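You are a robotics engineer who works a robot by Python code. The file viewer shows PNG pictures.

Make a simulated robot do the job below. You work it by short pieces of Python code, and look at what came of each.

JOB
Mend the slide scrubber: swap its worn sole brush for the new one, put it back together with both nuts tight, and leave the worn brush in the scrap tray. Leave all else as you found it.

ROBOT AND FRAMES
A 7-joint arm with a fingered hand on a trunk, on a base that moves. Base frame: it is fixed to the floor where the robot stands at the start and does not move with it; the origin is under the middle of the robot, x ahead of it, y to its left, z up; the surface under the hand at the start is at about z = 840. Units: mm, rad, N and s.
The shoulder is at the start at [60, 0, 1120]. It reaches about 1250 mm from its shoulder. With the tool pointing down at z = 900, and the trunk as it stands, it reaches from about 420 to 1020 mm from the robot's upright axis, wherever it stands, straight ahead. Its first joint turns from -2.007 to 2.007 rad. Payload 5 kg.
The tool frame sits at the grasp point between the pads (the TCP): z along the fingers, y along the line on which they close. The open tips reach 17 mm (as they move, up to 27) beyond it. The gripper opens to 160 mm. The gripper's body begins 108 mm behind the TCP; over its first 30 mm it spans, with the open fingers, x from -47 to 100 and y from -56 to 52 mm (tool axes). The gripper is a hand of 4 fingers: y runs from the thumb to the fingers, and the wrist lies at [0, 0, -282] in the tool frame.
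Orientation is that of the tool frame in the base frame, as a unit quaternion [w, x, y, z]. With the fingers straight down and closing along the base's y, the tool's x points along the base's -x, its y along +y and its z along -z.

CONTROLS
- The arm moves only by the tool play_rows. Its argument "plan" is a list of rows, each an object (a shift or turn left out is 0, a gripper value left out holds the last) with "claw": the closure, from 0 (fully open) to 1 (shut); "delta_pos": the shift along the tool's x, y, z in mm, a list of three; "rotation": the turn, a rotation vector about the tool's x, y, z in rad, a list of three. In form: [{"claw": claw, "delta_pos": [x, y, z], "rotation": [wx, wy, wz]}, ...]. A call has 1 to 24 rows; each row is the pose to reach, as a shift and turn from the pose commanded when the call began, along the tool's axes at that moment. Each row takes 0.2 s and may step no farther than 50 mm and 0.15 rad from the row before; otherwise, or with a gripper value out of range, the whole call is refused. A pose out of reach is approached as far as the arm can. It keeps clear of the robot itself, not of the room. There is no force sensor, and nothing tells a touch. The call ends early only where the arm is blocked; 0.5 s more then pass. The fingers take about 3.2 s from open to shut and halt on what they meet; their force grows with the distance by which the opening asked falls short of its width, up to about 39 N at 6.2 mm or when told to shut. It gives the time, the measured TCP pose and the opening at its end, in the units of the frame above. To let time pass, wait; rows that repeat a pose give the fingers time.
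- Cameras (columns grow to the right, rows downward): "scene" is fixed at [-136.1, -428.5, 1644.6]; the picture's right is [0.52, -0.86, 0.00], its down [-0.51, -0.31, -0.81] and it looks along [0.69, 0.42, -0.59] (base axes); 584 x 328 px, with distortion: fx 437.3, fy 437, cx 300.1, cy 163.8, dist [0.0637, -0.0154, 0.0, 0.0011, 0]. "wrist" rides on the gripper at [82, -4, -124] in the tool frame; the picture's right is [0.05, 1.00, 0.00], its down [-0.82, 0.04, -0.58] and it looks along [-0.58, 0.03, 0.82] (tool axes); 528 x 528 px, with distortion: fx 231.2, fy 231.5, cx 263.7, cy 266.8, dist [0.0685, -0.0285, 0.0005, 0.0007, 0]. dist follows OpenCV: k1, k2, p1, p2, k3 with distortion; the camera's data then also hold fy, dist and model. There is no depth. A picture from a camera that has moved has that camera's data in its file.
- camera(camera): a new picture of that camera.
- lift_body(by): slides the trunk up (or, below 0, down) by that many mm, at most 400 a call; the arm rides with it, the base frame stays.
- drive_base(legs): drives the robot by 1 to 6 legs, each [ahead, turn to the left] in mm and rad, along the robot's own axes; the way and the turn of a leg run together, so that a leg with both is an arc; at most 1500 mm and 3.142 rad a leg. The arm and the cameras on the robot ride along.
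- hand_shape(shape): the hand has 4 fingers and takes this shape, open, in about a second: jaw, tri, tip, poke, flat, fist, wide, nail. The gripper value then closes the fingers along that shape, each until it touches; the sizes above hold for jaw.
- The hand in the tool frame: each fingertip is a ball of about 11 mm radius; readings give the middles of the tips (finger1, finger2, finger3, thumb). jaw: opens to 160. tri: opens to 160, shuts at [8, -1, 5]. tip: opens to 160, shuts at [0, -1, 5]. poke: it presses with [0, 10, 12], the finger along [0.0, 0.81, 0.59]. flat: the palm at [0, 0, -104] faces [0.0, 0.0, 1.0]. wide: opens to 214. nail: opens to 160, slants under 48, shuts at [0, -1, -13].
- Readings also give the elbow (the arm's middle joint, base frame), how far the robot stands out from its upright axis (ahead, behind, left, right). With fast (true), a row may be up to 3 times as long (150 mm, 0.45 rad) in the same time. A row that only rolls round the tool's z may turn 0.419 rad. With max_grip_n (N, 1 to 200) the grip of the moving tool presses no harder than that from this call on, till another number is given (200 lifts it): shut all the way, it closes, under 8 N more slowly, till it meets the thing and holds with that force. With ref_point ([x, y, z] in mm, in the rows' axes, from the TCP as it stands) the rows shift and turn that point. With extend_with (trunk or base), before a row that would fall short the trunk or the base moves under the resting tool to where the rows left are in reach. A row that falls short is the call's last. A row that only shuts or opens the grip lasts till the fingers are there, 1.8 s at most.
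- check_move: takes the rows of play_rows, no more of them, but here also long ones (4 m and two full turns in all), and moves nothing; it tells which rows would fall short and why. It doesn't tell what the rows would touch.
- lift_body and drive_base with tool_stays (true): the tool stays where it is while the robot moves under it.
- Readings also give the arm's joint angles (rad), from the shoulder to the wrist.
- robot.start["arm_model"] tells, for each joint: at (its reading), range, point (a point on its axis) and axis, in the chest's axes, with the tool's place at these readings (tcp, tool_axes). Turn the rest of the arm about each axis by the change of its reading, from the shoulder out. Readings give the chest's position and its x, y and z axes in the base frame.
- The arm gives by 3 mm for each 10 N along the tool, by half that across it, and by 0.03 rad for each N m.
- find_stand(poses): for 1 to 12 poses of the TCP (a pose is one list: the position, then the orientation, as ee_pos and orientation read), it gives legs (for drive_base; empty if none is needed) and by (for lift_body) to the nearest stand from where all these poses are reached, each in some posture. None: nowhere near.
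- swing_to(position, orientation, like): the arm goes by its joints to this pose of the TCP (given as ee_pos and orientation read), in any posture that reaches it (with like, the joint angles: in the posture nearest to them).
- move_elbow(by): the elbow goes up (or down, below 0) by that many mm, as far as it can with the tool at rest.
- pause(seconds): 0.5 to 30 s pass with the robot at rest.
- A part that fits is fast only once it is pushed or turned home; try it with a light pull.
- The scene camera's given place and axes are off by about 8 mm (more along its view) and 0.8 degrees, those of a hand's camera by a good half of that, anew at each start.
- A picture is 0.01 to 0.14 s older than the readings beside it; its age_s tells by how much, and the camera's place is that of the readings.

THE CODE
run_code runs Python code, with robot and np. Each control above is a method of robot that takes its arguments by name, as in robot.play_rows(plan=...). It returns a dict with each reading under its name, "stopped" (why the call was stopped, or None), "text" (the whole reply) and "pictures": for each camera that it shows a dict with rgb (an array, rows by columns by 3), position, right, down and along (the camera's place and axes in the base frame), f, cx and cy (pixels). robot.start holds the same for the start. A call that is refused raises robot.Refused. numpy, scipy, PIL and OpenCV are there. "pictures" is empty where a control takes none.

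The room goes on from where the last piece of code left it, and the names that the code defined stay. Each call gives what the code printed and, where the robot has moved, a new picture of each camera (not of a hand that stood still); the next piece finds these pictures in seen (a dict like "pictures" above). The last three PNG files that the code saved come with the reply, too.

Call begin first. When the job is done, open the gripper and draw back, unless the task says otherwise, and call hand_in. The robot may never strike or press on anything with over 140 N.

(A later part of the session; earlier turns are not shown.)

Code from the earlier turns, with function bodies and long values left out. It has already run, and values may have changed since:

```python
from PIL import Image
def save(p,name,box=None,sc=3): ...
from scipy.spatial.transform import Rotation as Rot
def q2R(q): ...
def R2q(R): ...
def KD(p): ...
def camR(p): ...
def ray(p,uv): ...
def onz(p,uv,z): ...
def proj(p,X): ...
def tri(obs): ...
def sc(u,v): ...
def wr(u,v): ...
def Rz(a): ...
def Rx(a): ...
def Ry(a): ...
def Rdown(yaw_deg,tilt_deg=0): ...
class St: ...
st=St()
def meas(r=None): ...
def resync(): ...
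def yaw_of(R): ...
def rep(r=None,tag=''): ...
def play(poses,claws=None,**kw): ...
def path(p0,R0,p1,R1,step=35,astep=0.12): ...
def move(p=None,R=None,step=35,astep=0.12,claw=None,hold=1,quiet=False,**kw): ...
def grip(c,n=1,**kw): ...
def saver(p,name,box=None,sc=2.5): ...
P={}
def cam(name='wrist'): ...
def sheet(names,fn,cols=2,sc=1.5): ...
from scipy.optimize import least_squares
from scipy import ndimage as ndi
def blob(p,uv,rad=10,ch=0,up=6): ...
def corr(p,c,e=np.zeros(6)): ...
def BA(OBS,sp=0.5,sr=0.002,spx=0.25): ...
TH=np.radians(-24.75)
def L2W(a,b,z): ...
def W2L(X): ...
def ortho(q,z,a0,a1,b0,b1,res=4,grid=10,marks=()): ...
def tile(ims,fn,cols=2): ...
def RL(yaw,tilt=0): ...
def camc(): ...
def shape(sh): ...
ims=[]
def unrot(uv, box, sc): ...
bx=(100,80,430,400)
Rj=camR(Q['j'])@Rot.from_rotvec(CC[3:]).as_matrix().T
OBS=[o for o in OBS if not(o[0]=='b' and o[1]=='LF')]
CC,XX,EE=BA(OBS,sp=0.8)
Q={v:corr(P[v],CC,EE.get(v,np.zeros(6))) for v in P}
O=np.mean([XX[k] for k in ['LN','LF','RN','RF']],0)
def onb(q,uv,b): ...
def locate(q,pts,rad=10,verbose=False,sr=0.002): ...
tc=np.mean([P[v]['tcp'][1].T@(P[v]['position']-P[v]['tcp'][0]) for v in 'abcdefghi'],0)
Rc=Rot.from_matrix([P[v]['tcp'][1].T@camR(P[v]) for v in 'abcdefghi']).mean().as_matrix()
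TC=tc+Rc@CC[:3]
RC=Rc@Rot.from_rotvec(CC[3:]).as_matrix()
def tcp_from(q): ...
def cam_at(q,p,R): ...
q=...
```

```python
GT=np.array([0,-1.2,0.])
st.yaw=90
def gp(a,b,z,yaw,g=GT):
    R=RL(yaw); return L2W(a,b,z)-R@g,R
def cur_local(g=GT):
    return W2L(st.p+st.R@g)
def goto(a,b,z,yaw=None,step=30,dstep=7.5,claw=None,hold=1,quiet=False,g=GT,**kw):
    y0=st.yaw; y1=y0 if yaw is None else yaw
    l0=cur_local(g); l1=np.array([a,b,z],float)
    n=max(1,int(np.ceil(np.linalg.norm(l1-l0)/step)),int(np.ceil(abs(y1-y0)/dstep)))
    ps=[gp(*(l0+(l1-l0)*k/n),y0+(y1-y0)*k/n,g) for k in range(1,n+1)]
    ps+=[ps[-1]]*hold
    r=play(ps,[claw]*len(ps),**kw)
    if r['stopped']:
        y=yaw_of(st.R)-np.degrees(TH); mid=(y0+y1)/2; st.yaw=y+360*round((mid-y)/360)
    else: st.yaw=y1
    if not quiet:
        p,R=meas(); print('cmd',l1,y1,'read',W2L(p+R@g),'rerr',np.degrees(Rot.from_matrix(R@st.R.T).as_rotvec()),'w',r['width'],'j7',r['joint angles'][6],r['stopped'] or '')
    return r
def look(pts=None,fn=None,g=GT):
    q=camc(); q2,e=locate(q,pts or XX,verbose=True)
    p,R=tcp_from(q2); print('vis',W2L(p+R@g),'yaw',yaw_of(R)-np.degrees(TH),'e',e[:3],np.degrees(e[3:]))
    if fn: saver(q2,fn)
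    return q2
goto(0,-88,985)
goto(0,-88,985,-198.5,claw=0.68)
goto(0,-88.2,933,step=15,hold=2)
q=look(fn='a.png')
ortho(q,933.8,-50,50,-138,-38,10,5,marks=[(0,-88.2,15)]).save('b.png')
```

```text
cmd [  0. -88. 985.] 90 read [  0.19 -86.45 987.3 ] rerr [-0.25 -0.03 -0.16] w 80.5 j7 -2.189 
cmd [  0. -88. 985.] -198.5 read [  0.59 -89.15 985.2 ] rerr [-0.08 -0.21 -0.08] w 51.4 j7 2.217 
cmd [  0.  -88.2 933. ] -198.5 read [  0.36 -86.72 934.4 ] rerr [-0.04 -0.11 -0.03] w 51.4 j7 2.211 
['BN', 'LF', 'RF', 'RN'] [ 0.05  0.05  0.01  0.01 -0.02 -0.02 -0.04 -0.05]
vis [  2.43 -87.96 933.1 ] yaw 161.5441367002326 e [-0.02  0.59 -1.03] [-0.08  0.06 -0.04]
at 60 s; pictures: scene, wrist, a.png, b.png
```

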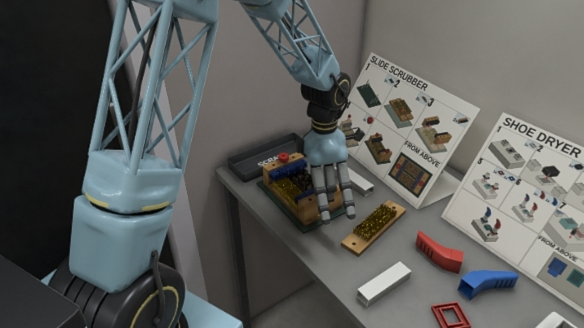

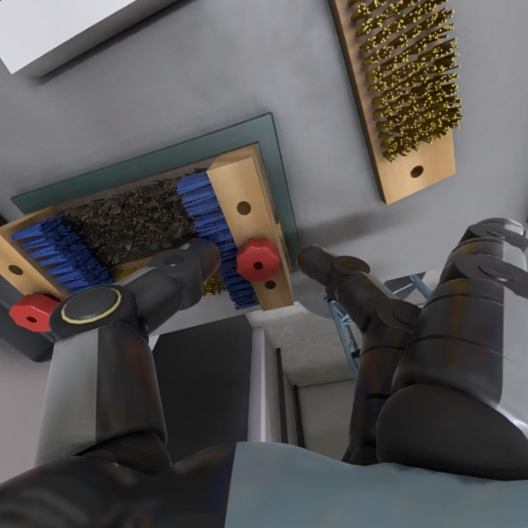

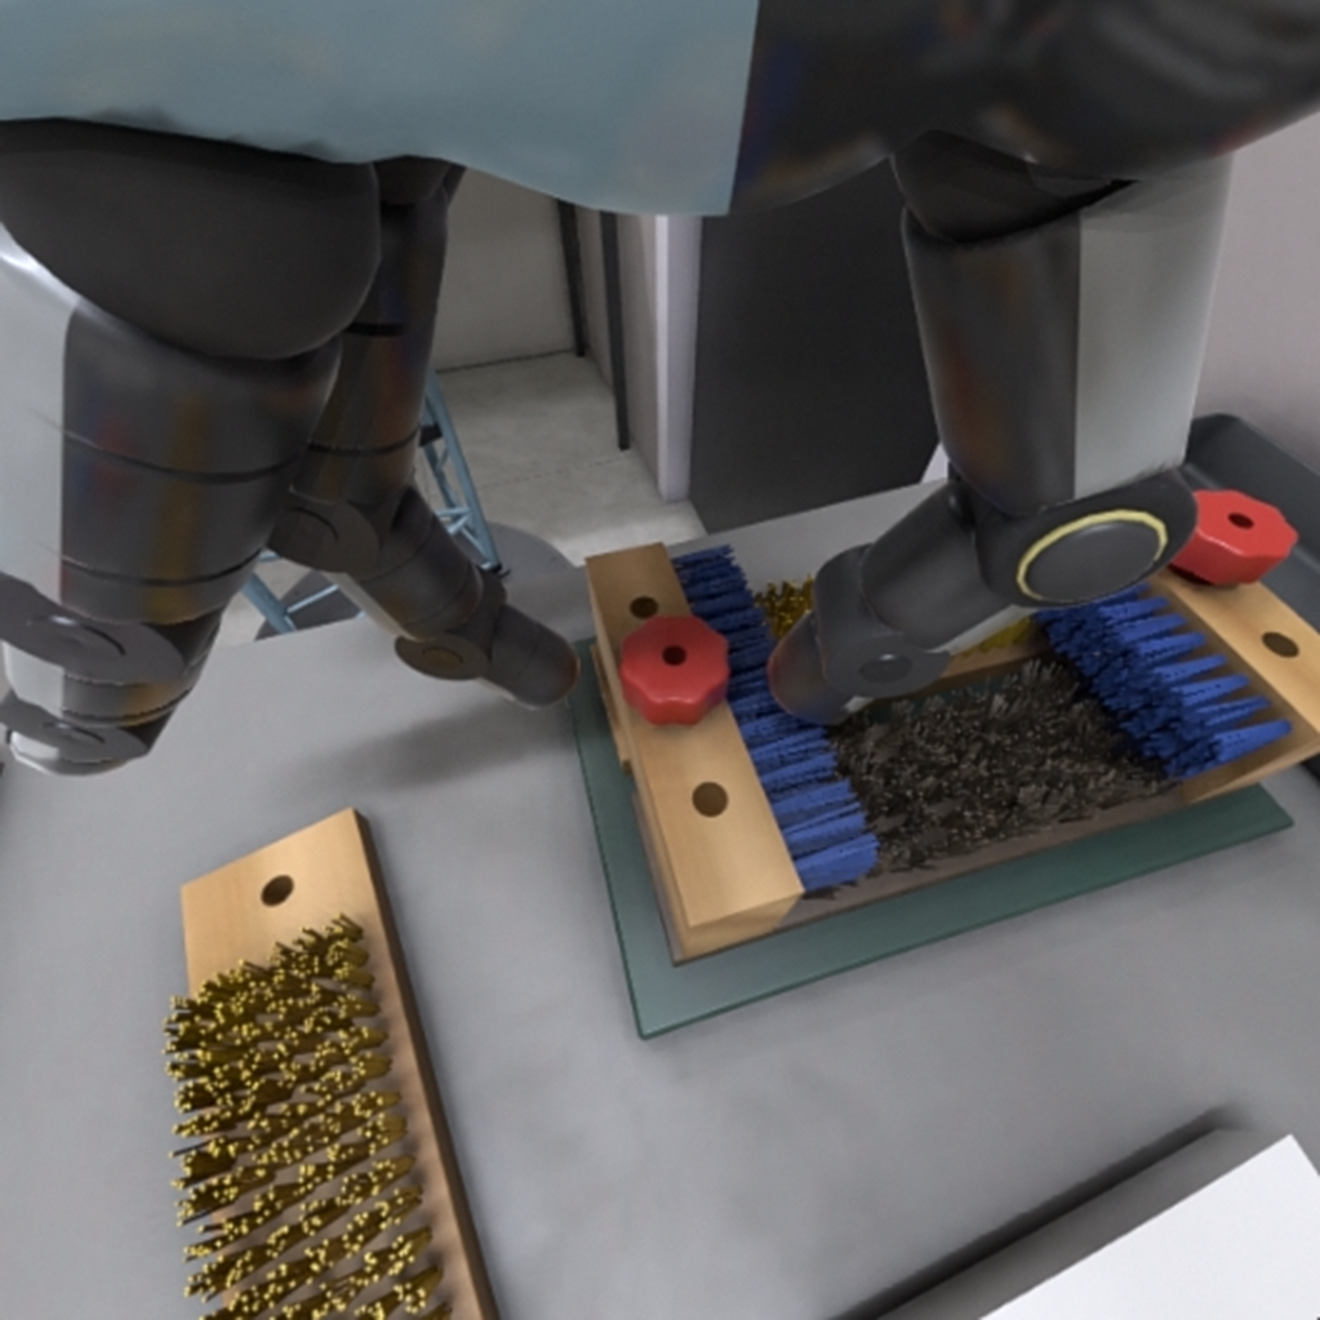

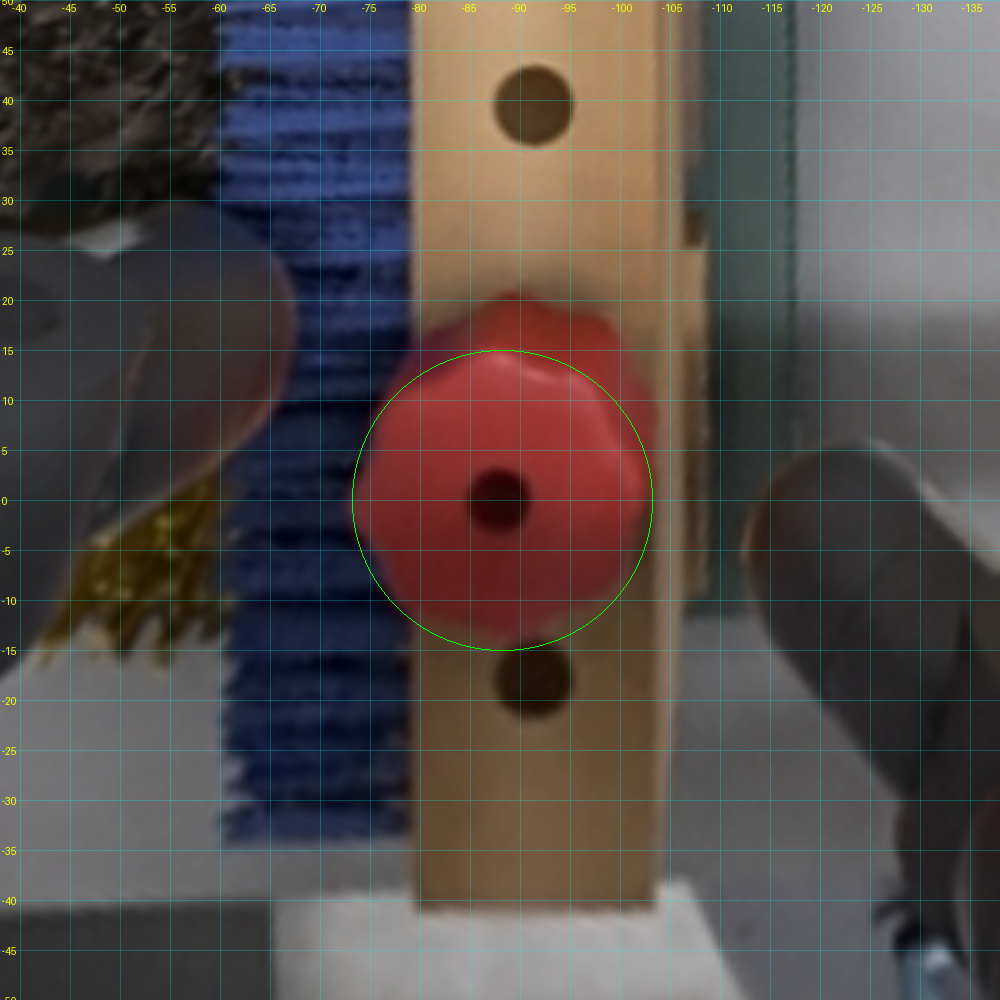

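```python
goto(-1.5,-88.2,933,hold=2)
q=look()
r=grip(1.0,n=2,max_grip_n=30); print(r['fingertips'])
q=look(); ims=[ortho(q,933.8,-50,50,-138,-38,7,10,marks=[(0,-88.2,15)])]
r=goto(-1.5,-88.2,933.2,-198.5+45,dstep=5,hold=2); print(r['fingertips'])
q=look(fn='a.png'); ims+=[ortho(q,933.8,-50,50,-138,-38,7,10,marks=[(0,-88.2,15)])]
tile(ims,'b.png')
```

```text
cmd [ -1.5 -88.2 933. ] -198.5 read [ -0.35 -87.82 933.5 ] rerr [ 0.06 -0.15 -0.03] w 51.4 j7 2.213 
['BN', 'LF', 'RF', 'RN'] [ 0.02  0.01 -0.01  0.01  0.05  0.04 -0.07 -0.06]
vis [  1.42 -88.05 933.04] yaw 161.56628929208134 e [-0.33  0.03  0.19] [-0.01 -0.02 -0.06]
grip t 63.4 pos [616.3 -24.  932.4] yaw 136.7 err [ 1.9  -1.04 -0.6 ] rerr [-0.04 -0.11 -0.03] w 24.5 j7 2.213  
[[30.3, 95.2, 4.5], [-0.2, 19.7, 4.7], [-29.8, 97.2, 2.6], [-0.3, -23.7, 2.9]]
['BN', 'LF', 'RF', 'RN'] [ 0.04  0.03  0.02  0.04  0.07 -0.05 -0.15 -0.02]
vis [  1.36 -87.79 932.47] yaw 161.59879148497006 e [-0.23 -0.4  -0.16] [-0.05  0.05 -0.05]
cmd [ -1.5 -88.2 933.2] -153.5 read [  0.41 -87.   932.1 ] rerr [-0.11 -0.    0.2 ] w 24.4 j7 1.536 
[[30.3, 95.2, 4.5], [-0.2, 19.7, 4.7], [-30.1, 95.0, 3.5], [-0.3, -23.7, 2.9]]
['BF', 'BN', 'RF', 'RN'] [ 0.03  0.01 -0.07  0.01 -0.09 -0.08  0.13  0.07]
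vis [  1.06 -86.9  932.44] yaw -153.29549829654235 e [ 0.01  0.24 -0.06] [-0.01 -0.   -0.01]
at 66 s; pictures: scene, wrist, a.png, b.png
```

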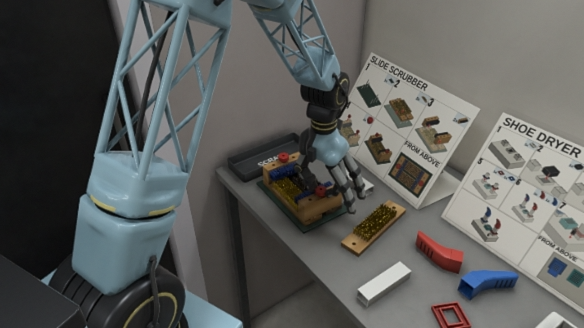

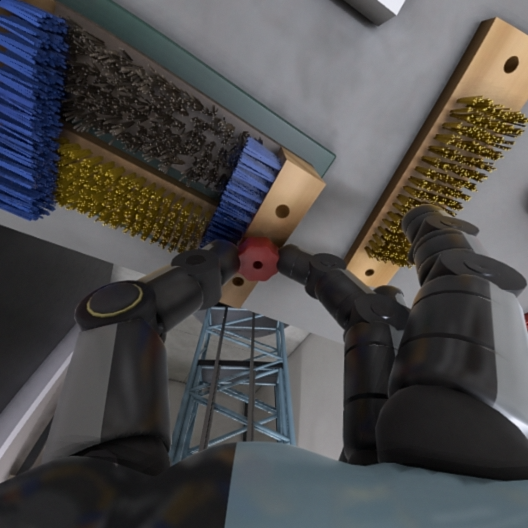

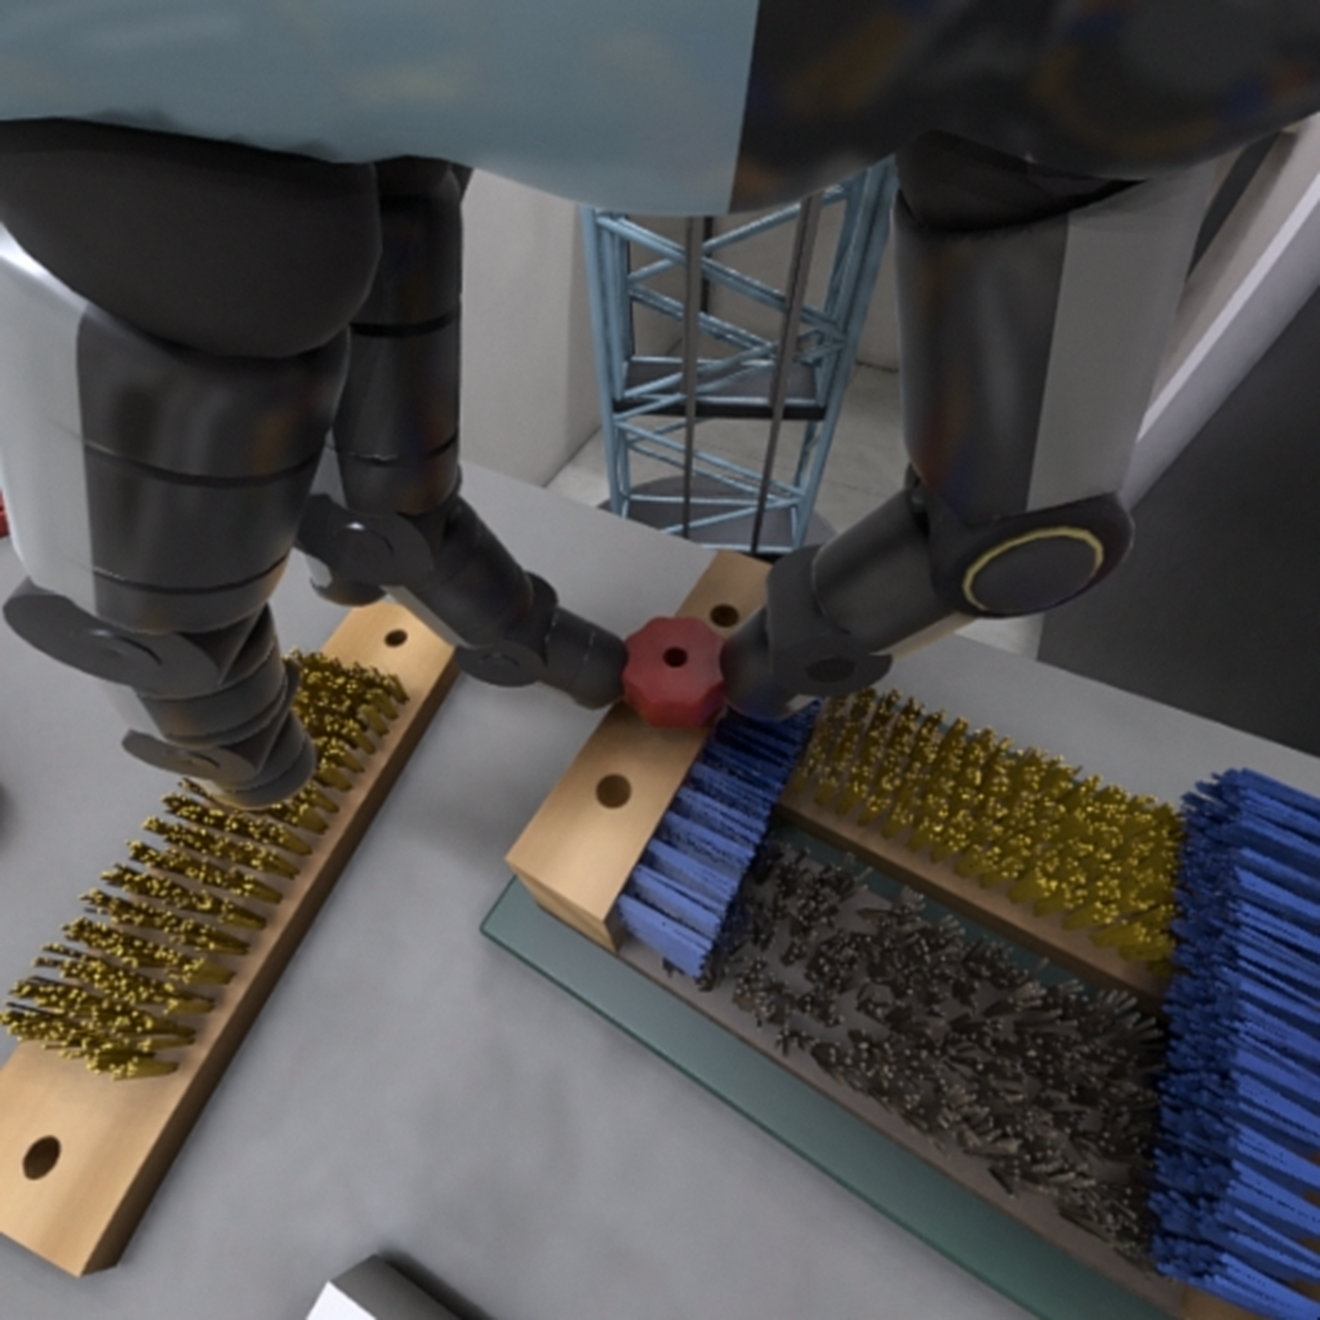

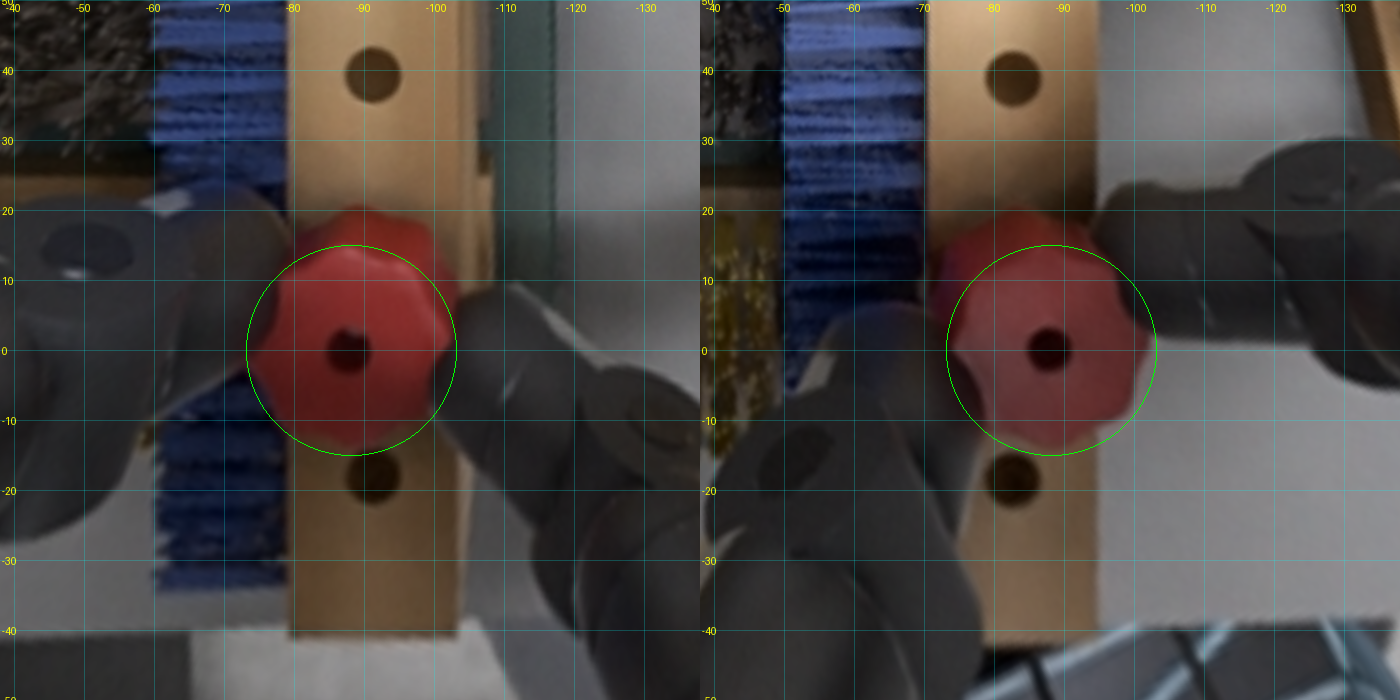

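```python
def nutstate(q,b0,z0=934,a0=0):
    u=proj(q,L2W(a0,b0,z0))[0]
    # find darkest spot near
    g=ndi.gaussian_filter(q['rgb'][:,:,0].astype(float),1.5); x,y=int(round(u[0])),int(round(u[1]))
    sub=g[y-5:y+6,x-5:x+6]; j,i=np.unravel_index(sub.argmin(),sub.shape)
    bl=blob(q,(x-5+i,y-5+j),rad=9)
    if bl is None: print('no hole'); return None
    o,d=ray(q,bl[0]); o=W2L(o); d=Rz(-TH)@d
    t=np.dot(np.array([a0,b0])-o[:2],d[:2])/np.dot(d[:2],d[:2]); X=o+t*d
    p,R=tcp_from(q); 
    print('nut top',X,'in tool',R.T@(L2W(*X)-p),'px',bl[0])
    return X
nutstate(q,-88.1)
ims=[]
for y,z in [(-133.5,933.2),(-73.5,933.5),(-13.5,934)]:
    r=goto(-1.2,-88.3,z,y,dstep=6,hold=2)
    q=look(); X=nutstate(q,-88.1); ims+=[ortho(q,X[2],-30,30,-118,-58,8,10,marks=[(0,-88.1,15)])]
tile(ims,'b.png',3)
```

```text
nut top [ -0.06 -87.97 933.71] in tool [-1.49 -0.74 -1.27] px [257.34 264.62]
cmd [ -1.2 -88.3 933.2] -133.5 read [  0.09 -87.02 932.29] rerr [-0.34 -0.06 -0.19] w 24.4 j7 1.262 
['BF', 'RF'] [ 0.02  0.09 -0.02 -0.07]
vis [  0.7  -86.38 933.13] yaw -133.73858123349063 e [ 0.68 -0.36 -0.26] [-0.11  0.   -0.17]
nut top [ -0.2  -87.92 933.58] in tool [-1.73 -0.78 -0.44] px [257.29 264.2 ]
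cmd [ -1.2 -88.3 933.5] -73.5 read [ -2.31 -85.97 933.8 ] rerr [-0.01 -0.16 -0.1 ] w 24.4 j7 0.356 
['BN', 'RN'] [-0.02  0.    0.01 -0.  ]
vis [ -0.68 -87.3  932.49] yaw -73.48198970497401 e [ 0.86 -0.08 -0.19] [-0.01  0.01 -0.03]
nut top [  0.2  -88.04 933.86] in tool [-0.96 -0.56 -1.37] px [257.64 264.04]
cmd [ -1.2 -88.3 934. ] -13.5 read [ -1.07 -89.05 933.3 ] rerr [0.08 0.22 0.08] w 24.3 j7 -0.52 
['BN', 'LF', 'RF', 'RN'] [-0.01  0.14  0.02  0.05 -0.13 -0.14  0.09 -0.02]
vis [ -1.01 -88.51 932.88] yaw -13.259108312284049 e [ 0.45 -0.59 -0.65] [-0.03 -0.06 -0.02]
nut top [  0.07 -87.81 934.22] in tool [-0.89 -0.27 -1.34] px [258.09 263.94]
at 72 s; pictures: scene, wrist, b.png
```

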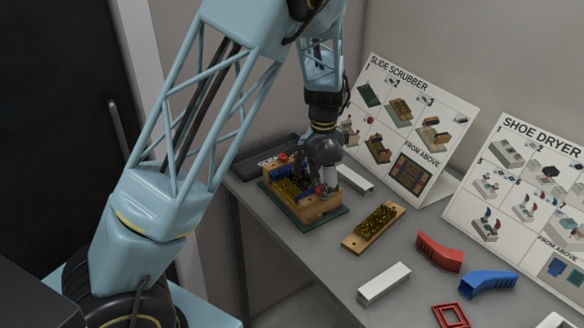

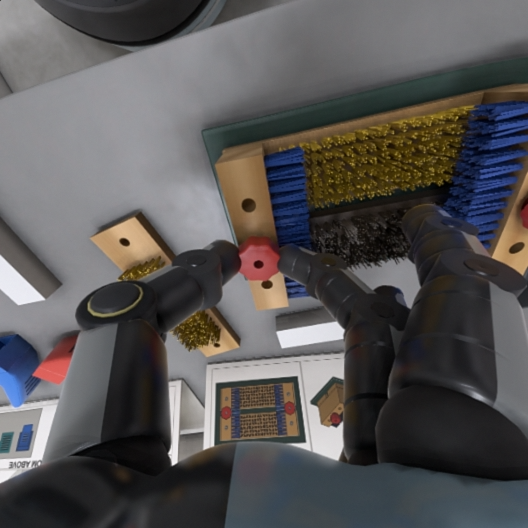

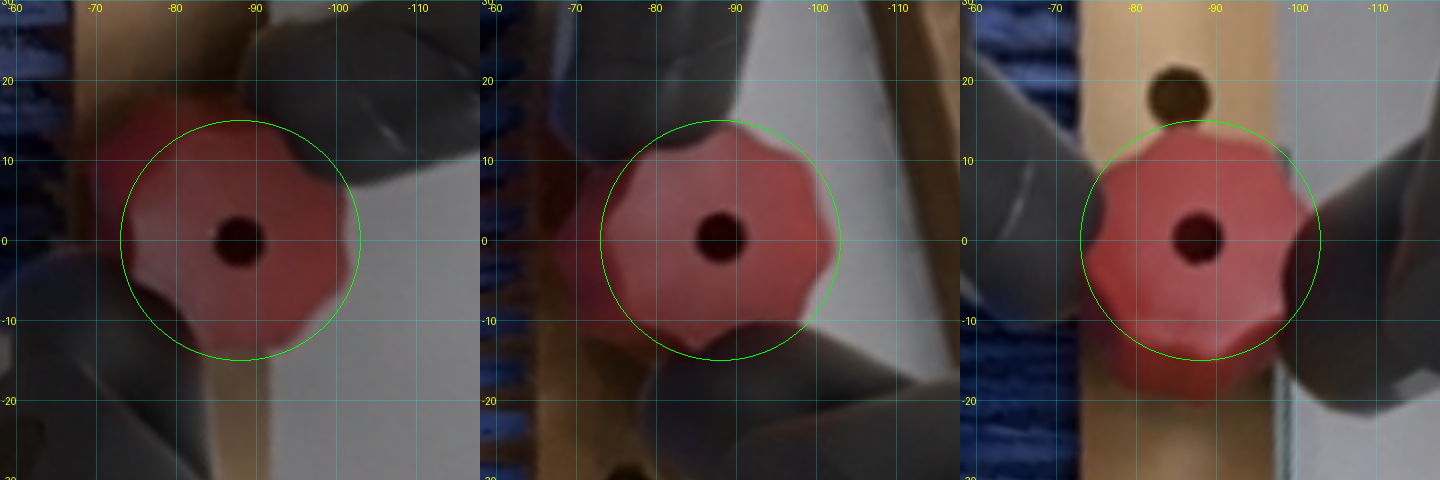

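```python
def spin(y1,z1=None,dstep=20,**kw):
    """pure roll rows about the tool's z (with small lift between chunks)"""
    y0=st.yaw; n=int(np.ceil(abs(y1-y0)/dstep))
    ps=[(st.p.copy(),RL(y0+(y1-y0)*k/n)) for k in range(1,n+1)]; ps+=[ps[-1]]
    r=play(ps,None,**kw); st.yaw=y1
    if r['stopped']:
        y=yaw_of(st.R)-np.degrees(TH); mid=(y0+y1)/2; st.yaw=y+360*round((mid-y)/360)
    return r
GT=np.array([0,-1.2,0.])
r=goto(-0.5,-88.2,934.3,116.5,dstep=7.5,hold=2)
q=look(); X=nutstate(q,-88.1)
grip(0.70)
goto(-0.5,-88.2,935.5,quiet=True)
r=spin(-198.5)
r=goto(-1.5,-88.3,934.3,hold=2)
q=look(); X=nutstate(q,-88.1); ims=[ortho(q,X[2],-30,30,-118,-58,8,10,marks=[(0,-88.1,15)])]
r=grip(1.0,n=2,max_grip_n=20)
r=goto(-0.7,-88.2,935.3,116.5,dstep=7.5,hold=2)
q=look(); X=nutstate(q,-88.1,935); ims+=[ortho(q,X[2],-30,30,-118,-58,8,10,marks=[(0,-88.1,15)])]
r=goto(-0.7,-88.2,937.3,hold=2)
q=look(); X=nutstate(q,-88.1,935); ims+=[ortho(q,X[2],-30,30,-118,-58,8,10,marks=[(0,-88.1,15)])]
tile(ims,'b.png',3)
```

```text
cmd [ -0.5 -88.2 934.3] 116.5 read [  0.92 -87.05 933.89] rerr [-0.08  0.24  0.19] w 24.3 j7 -2.417 
['LN', 'RF'] [ 0.03 -0.   -0.02 -0.  ]
vis [  1.44 -88.78 933.41] yaw 116.72313186999652 e [ 0.98 -0.61 -1.  ] [-0.02 -0.    0.04]
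nut top [ -0.05 -88.13 934.71] in tool [-1.25 -0.15 -1.3 ] px [258.25 264.38]
grip t 78.1 pos [615.8 -22.9 935.3] yaw 91.8 err [ 0.87 -0.36  1.  ] rerr [-0.16  0.16  0.03] w 48.4 j7 -2.416  
cmd [ -1.5 -88.3 934.3] -198.5 read [ -2.15 -86.78 934.9 ] rerr [ 0.02 -0.26 -0.08] w 48.4 j7 2.208 
['BN', 'LF', 'RF', 'RN'] [ 0.01  0.01  0.    0.03  0.08 -0.03 -0.11 -0.01]
vis [ -0.35 -88.69 934.23] yaw 161.47358829816199 e [ 0.15  0.27 -0.55] [ 0.02 -0.   -0.04]
nut top [  0.07 -87.91 935.1 ] in tool [ 0.14 -2.07 -0.87] px [255.39 262.13]
grip t 85.3 pos [614.6 -22.8 933.5] yaw 136.7 err [ 0.24  0.25 -0.8 ] rerr [ 0.02 -0.26 -0.08] w 22.1 j7 2.208  
cmd [ -0.7 -88.2 935.3] 116.5 read [ -0.67 -86.46 934.9 ] rerr [-0.    0.16  0.19] w 21.2 j7 -2.41 
['BN', 'LN', 'RF'] [-0.02 -0.02  0.02 -0.01  0.01  0.02]
vis [  0.19 -88.14 934.86] yaw 116.70582838941365 e [ 0.48  0.33 -0.07] [-0.03 -0.03  0.09]
nut top [ -0.05 -88.12 935.51] in tool [-0.12 -1.   -0.65] px [257.03 262.34]
cmd [ -0.7 -88.2 937.3] 116.5 read [ -0.54 -86.52 935.39] rerr [-0.08  0.24  0.03] w 21.1 j7 -2.412 
['BN', 'LN', 'RF'] [-0.02 -0.01  0.02 -0.    0.01  0.02]
vis [  0.29 -88.16 935.33] yaw 116.60546078237797 e [ 0.45  0.27 -0.  ] [-0.02 -0.02  0.08]
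nut top [ -0.05 -88.12 935.55] in tool [-0.18 -0.91 -0.22] px [257.18 262.05]
at 96 s; pictures: scene, wrist, b.png
```

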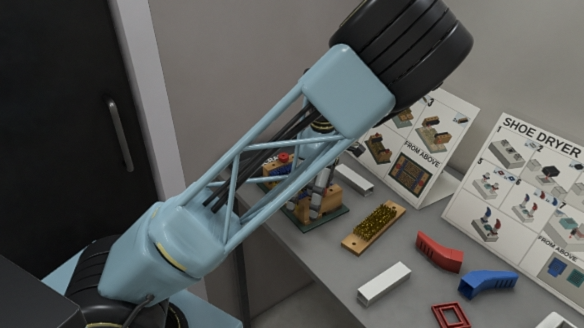

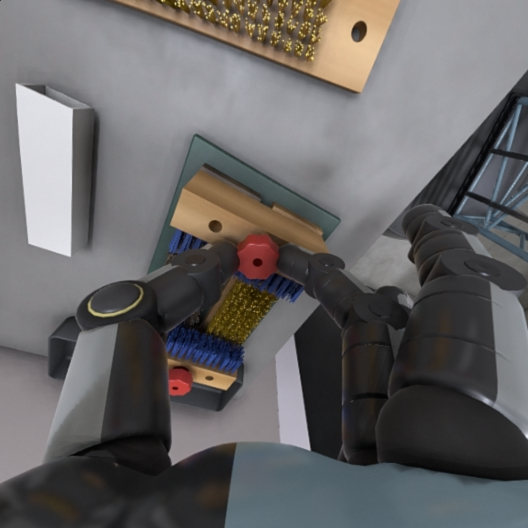

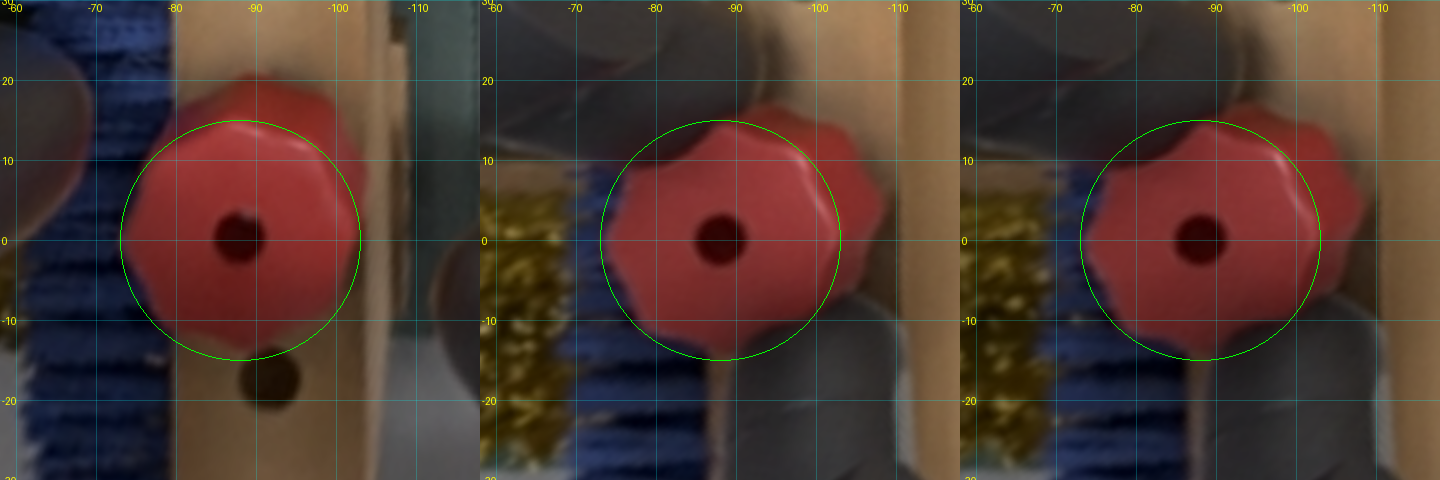

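```python
print(st.last['fingertips'])
def lookq(pts=None):
    q=camc(); q2,e=locate(q,pts or XX); return q2,e
def nuttop(q,b0,z0,a0=0):
    u=proj(q,L2W(a0,b0,z0))[0]
    g=ndi.gaussian_filter(q['rgb'][:,:,0].astype(float),1.5); x,y=int(round(u[0])),int(round(u[1]))
    sub=g[y-5:y+6,x-5:x+6]; j,i=np.unravel_index(sub.argmin(),sub.shape)
    bl=blob(q,(x-5+i,y-5+j),rad=9)
    if bl is None: return None,None
    o,d=ray(q,bl[0]); o=W2L(o); d=Rz(-TH)@d
    t=np.dot(np.array([a0,b0])-o[:2],d[:2])/np.dot(d[:2],d[:2]); X=o+t*d
    return X,bl[0]
def unscrew(b0,zt,n,y0=-198.5,y1=116.5,da=-0.7,db=0,force=20):
    global q
    for i in range(n):
        goto(da,b0+db,zt-0.3,quiet=True)
        play([(st.p,st.R)],[0.70])
        goto(da,b0+db,zt+1,quiet=True,hold=0)
        r=spin(y0)
        if r['stopped']: return zt,'stop'
        goto(da-0.6,b0+db,zt-0.6,hold=2,quiet=True)
        r=play([(st.p,st.R)]*2,[1,1],max_grip_n=force); w0=r['width']
        r=goto(da,b0+db,zt+0.9,y1,hold=2,quiet=True)
        if r['stopped']: return zt,'stop'
        q,e=lookq(); X,u=nuttop(q,b0,zt+0.9)
        r=goto(da,b0+db,zt+3.2,hold=2,quiet=True)
        q,e=lookq(); X2,u2=nuttop(q,b0,zt+2)
        print(i,'t',r['time_s'],'w',w0,r['width'],'top',X,'pulled',X2,'tcp',W2L(tcp_from(q)[0]),'e',e[:3],u2)
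        if X is None or X2 is None: return zt,'lost'
        if X2[2]-X[2]>0.8 or X[2]-zt>1.6: return X2[2],'free'
        if X[2]-zt<0.3: return X[2],'noprogress'
        zt=X[2]
    return zt,'more'
zt,res=unscrew(-88.1,935.5,5); print(zt,res)
saver(q,'a.png',(160,160,360,360),5)
```

```text
[[30.1, 95.5, 3.4], [0.0, 21.1, 5.8], [-29.9, 96.8, 3.5], [0.4, -24.0, 4.3]]
0 t 116.0 w 22.6 21.8 top [  0.01 -88.09 936.27] pulled [ -0.   -88.1  936.29] tcp [ -0.86 -89.22 936.02] e [ 0.01 -0.61 -0.63] [256.61 262.63]
1 t 135.8 w 23.4 23.0 top [  0.04 -88.08 937.1 ] pulled [ -0.05 -88.12 937.35] tcp [ -0.38 -89.44 937.02] e [ 0.67 -0.76 -0.49] [257.18 263.22]
2 t 155.4 w 23.3 23.3 top [ -0.33 -88.27 938.92] pulled [ -0.68 -88.44 939.62] tcp [ -0.6  -89.94 939.39] e [-0.01  0.02  0.27] [257.6  263.58]
939.624895066914 free
at 155 s; pictures: scene, wrist, a.png
```

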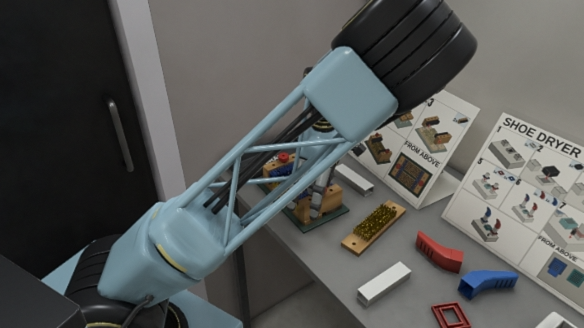

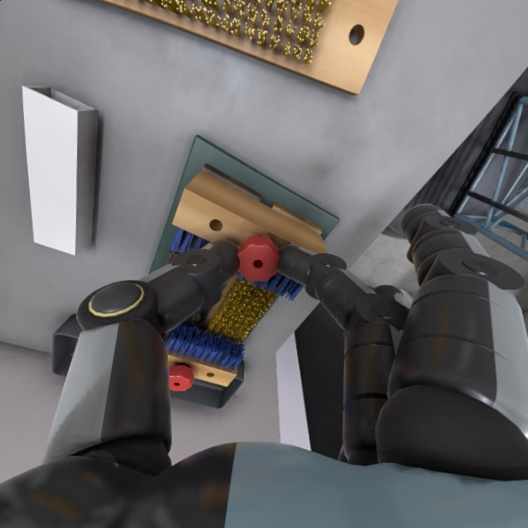

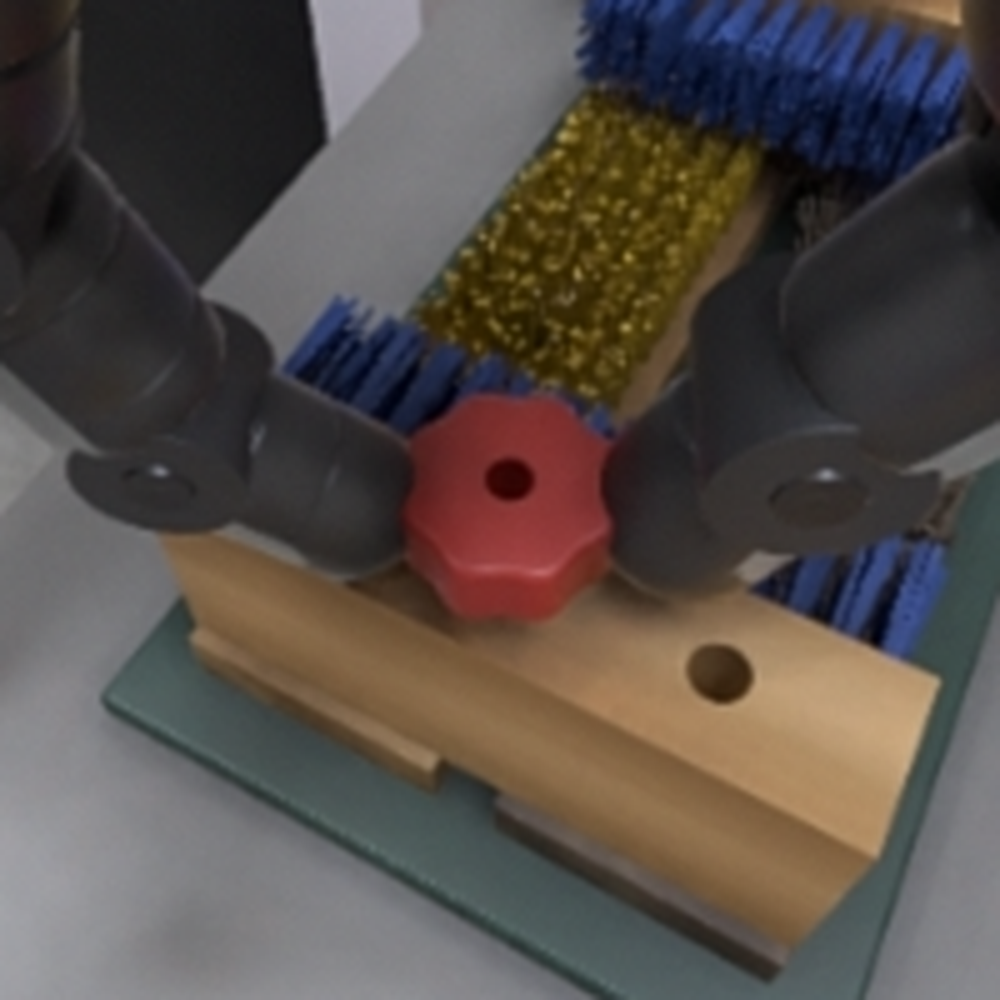

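```python
for z in [943,946]:
    r=goto(-0.3,-87.6,z,hold=2,quiet=True)
    q,e=lookq(); X,u=nuttop(q,-88.1,z); print(z,X,u,W2L(tcp_from(q)[0]),e[:3],r['width'])
saver(q,'a.png',(160,160,360,360),5)
```

```text
943 [ -0.73 -88.47 943.29] [257.63 263.73] [ -0.94 -89.33 941.87] [-0.62 -0.3   0.15] 23.3
946 [ -0.69 -88.45 946.92] [257.75 263.79] [ -0.78 -89.38 945.61] [ 0.17 -0.24  0.9 ] 23.3
at 157 s; pictures: scene, wrist, a.png
```

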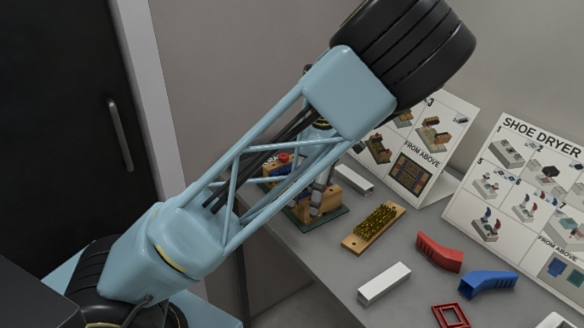

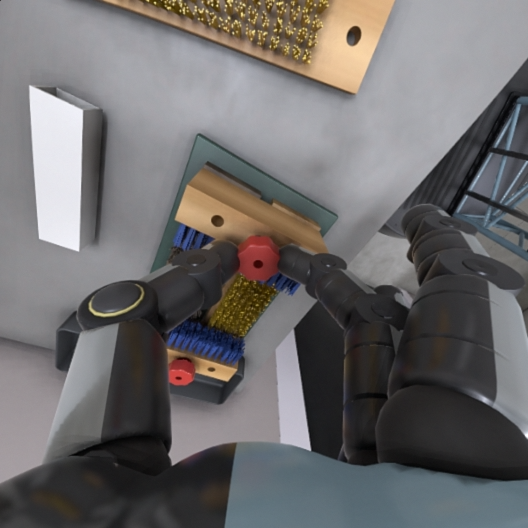

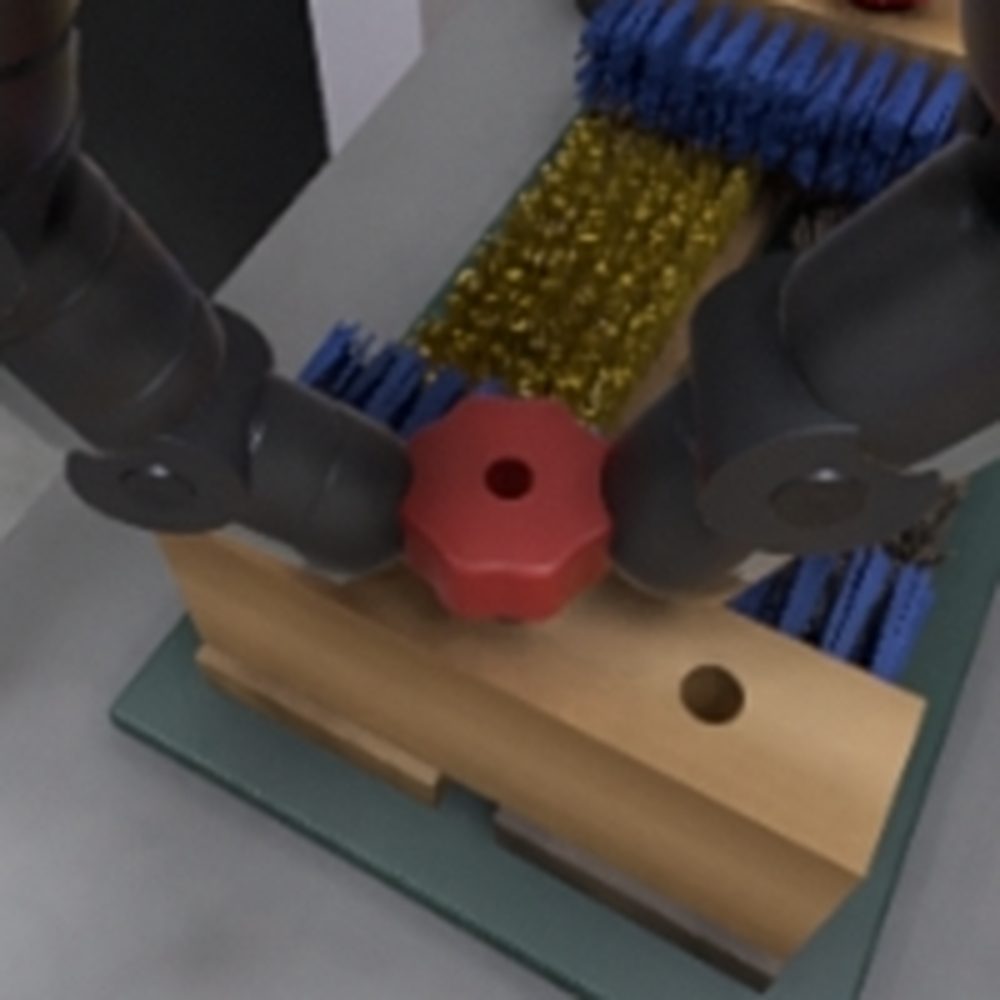

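```python
goto(-0.3,-87.6,975,step=10)
goto(0,-300,1060,0)
q=camc(); Q['k']=q
ortho(q,841,-160,300,-700,100,2,20).save('a.png')
S1=cam('scene'); ortho(S1,841,-160,300,-700,300,1.6,20).save('b.png')
```

```text
cmd [ -0.3 -87.6 975. ] 116.5 read [ -0.69 -87.14 977.7 ] rerr [ 0.   -0.16  0.03] w 23.3 j7 -2.447 
cmd [   0. -300. 1060.] 0 read [   0.5  -301.12 1060.6 ] rerr [ 0.14  0.09 -0.07] w 23.3 j7 -1.262
at 161 s; pictures: scene, wrist, a.png, b.png
```

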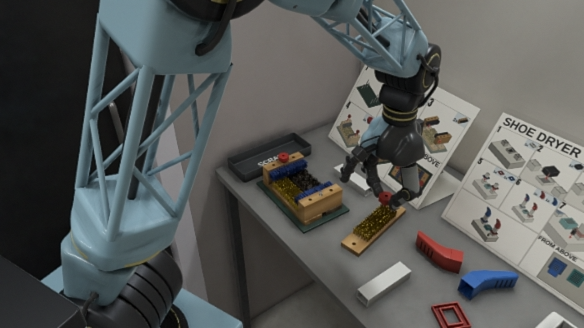

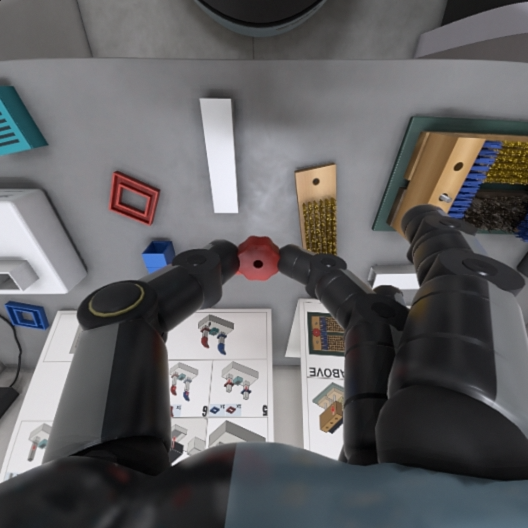

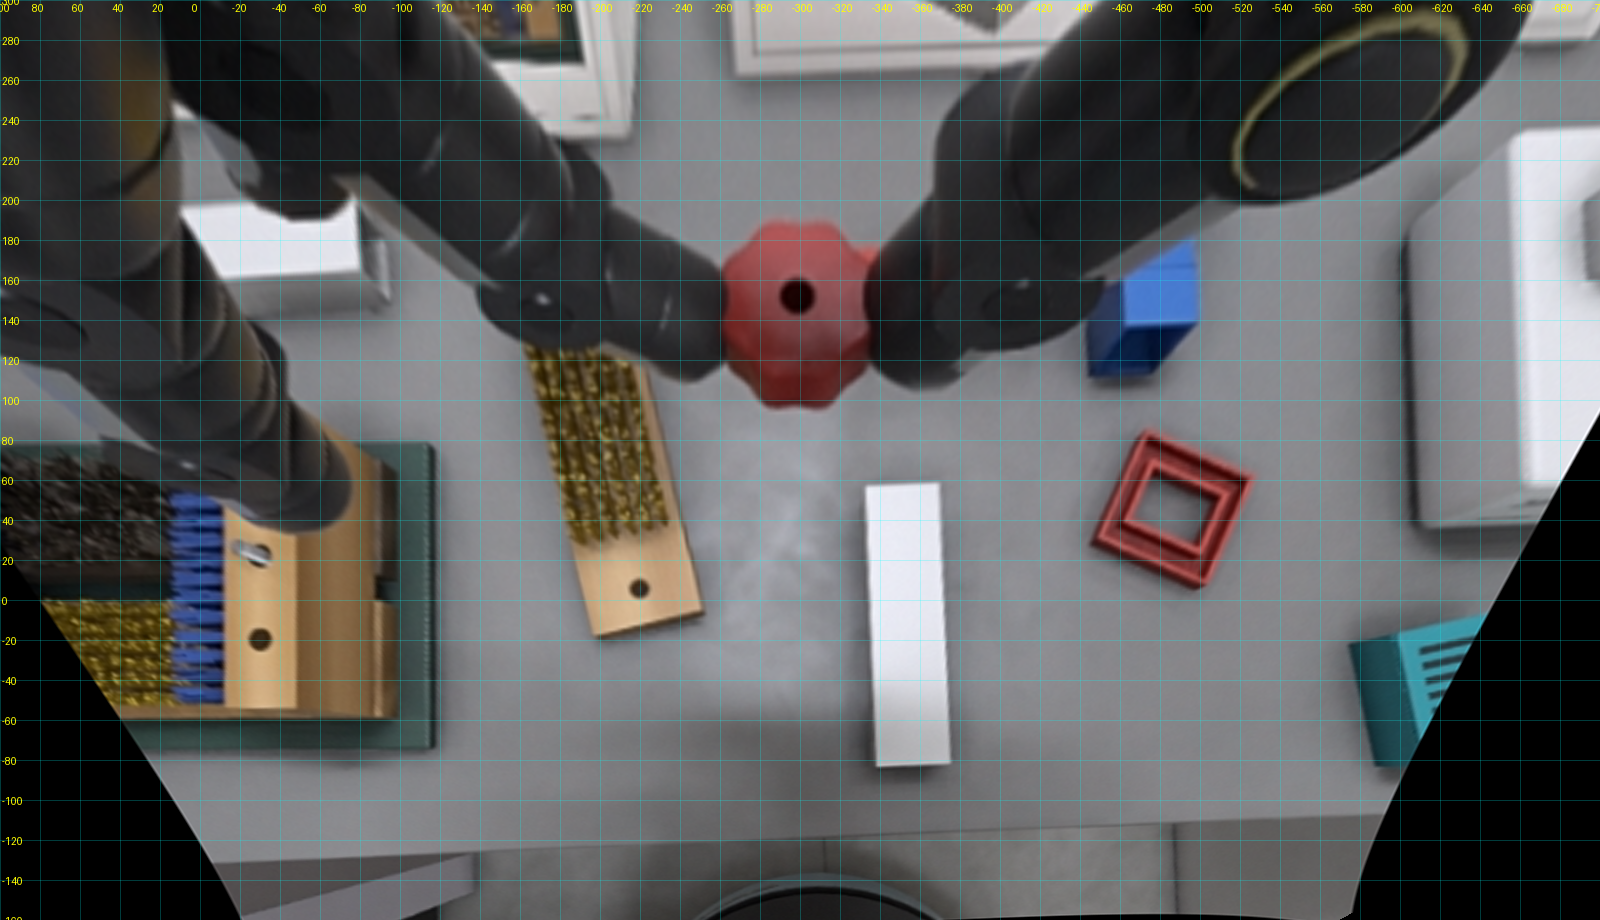

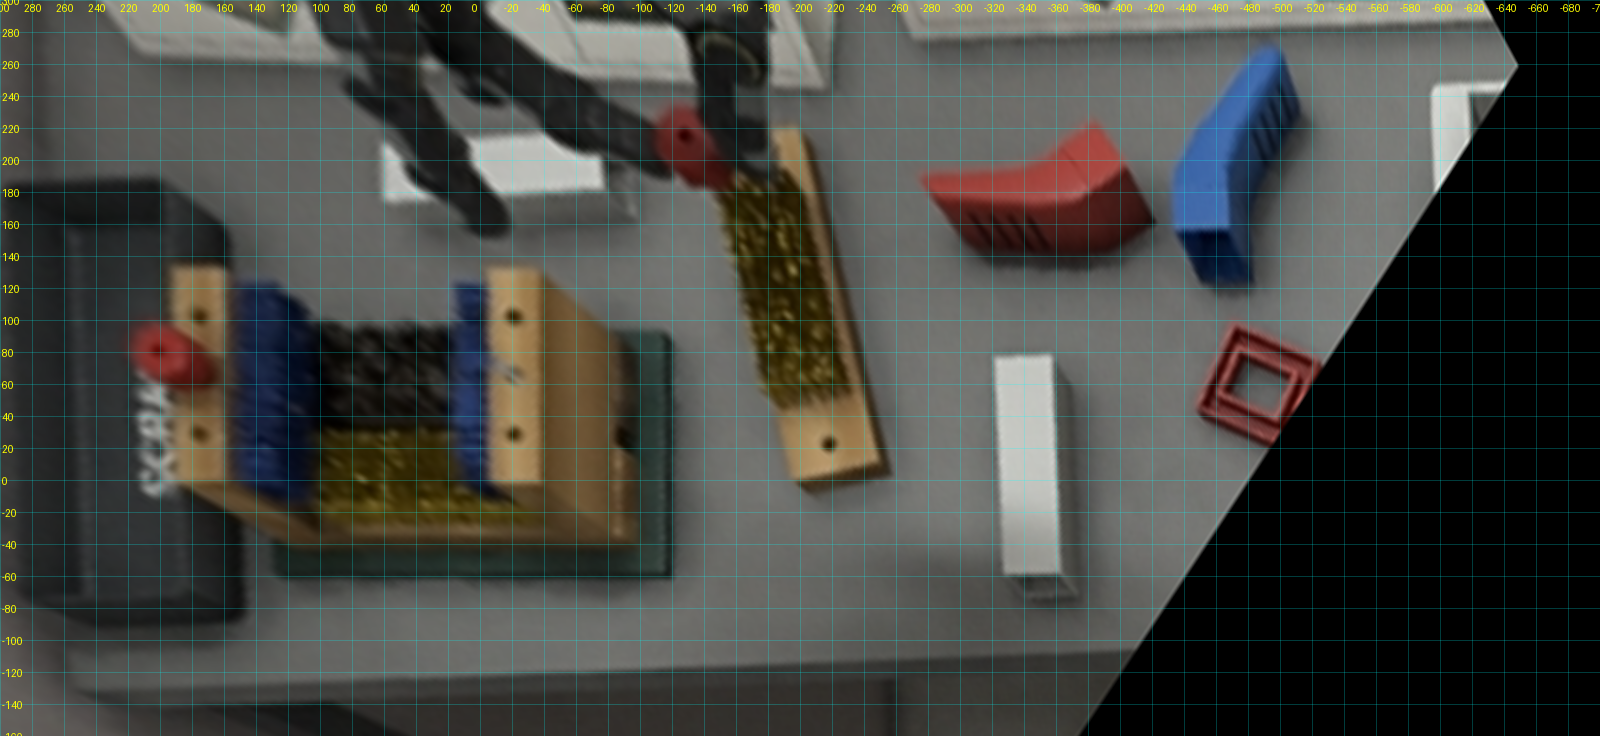

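```python
goto(-70,-280,960,90)
goto(-70,-280,880,step=20)
q=camc(); saver(q,'a.png')
goto(-70,-280,859,step=4,hold=2)
q=camc(); print(W2L(tcp_from(q)[0]), st.last['fingertips'])
saver(q,'b.png')
```

```text
cmd [ -70. -280.  960.] 90 read [ -69.04 -278.8   960.2 ] rerr [-0.25 -0.03 -0.06] w 23.3 j7 -2.342 
cmd [ -70. -280.  880.] 90 read [ -70.68 -279.78  877.3 ] rerr [-0.25 -0.03 -0.16] w 23.2 j7 -2.175 
cmd [ -70. -280.  859.] 90 read [ -69.64 -277.98  860.  ] rerr [-0.25 -0.03 -0.16] w 23.2 j7 -2.128 
[ -71.37 -278.81  858.55] [[30.1, 94.8, 3.5], [-0.4, 20.6, 5.6], [-30.5, 94.6, 5.7], [-0.1, -24.1, 4.1]]
at 167 s; pictures: scene, wrist, a.png, b.png
```

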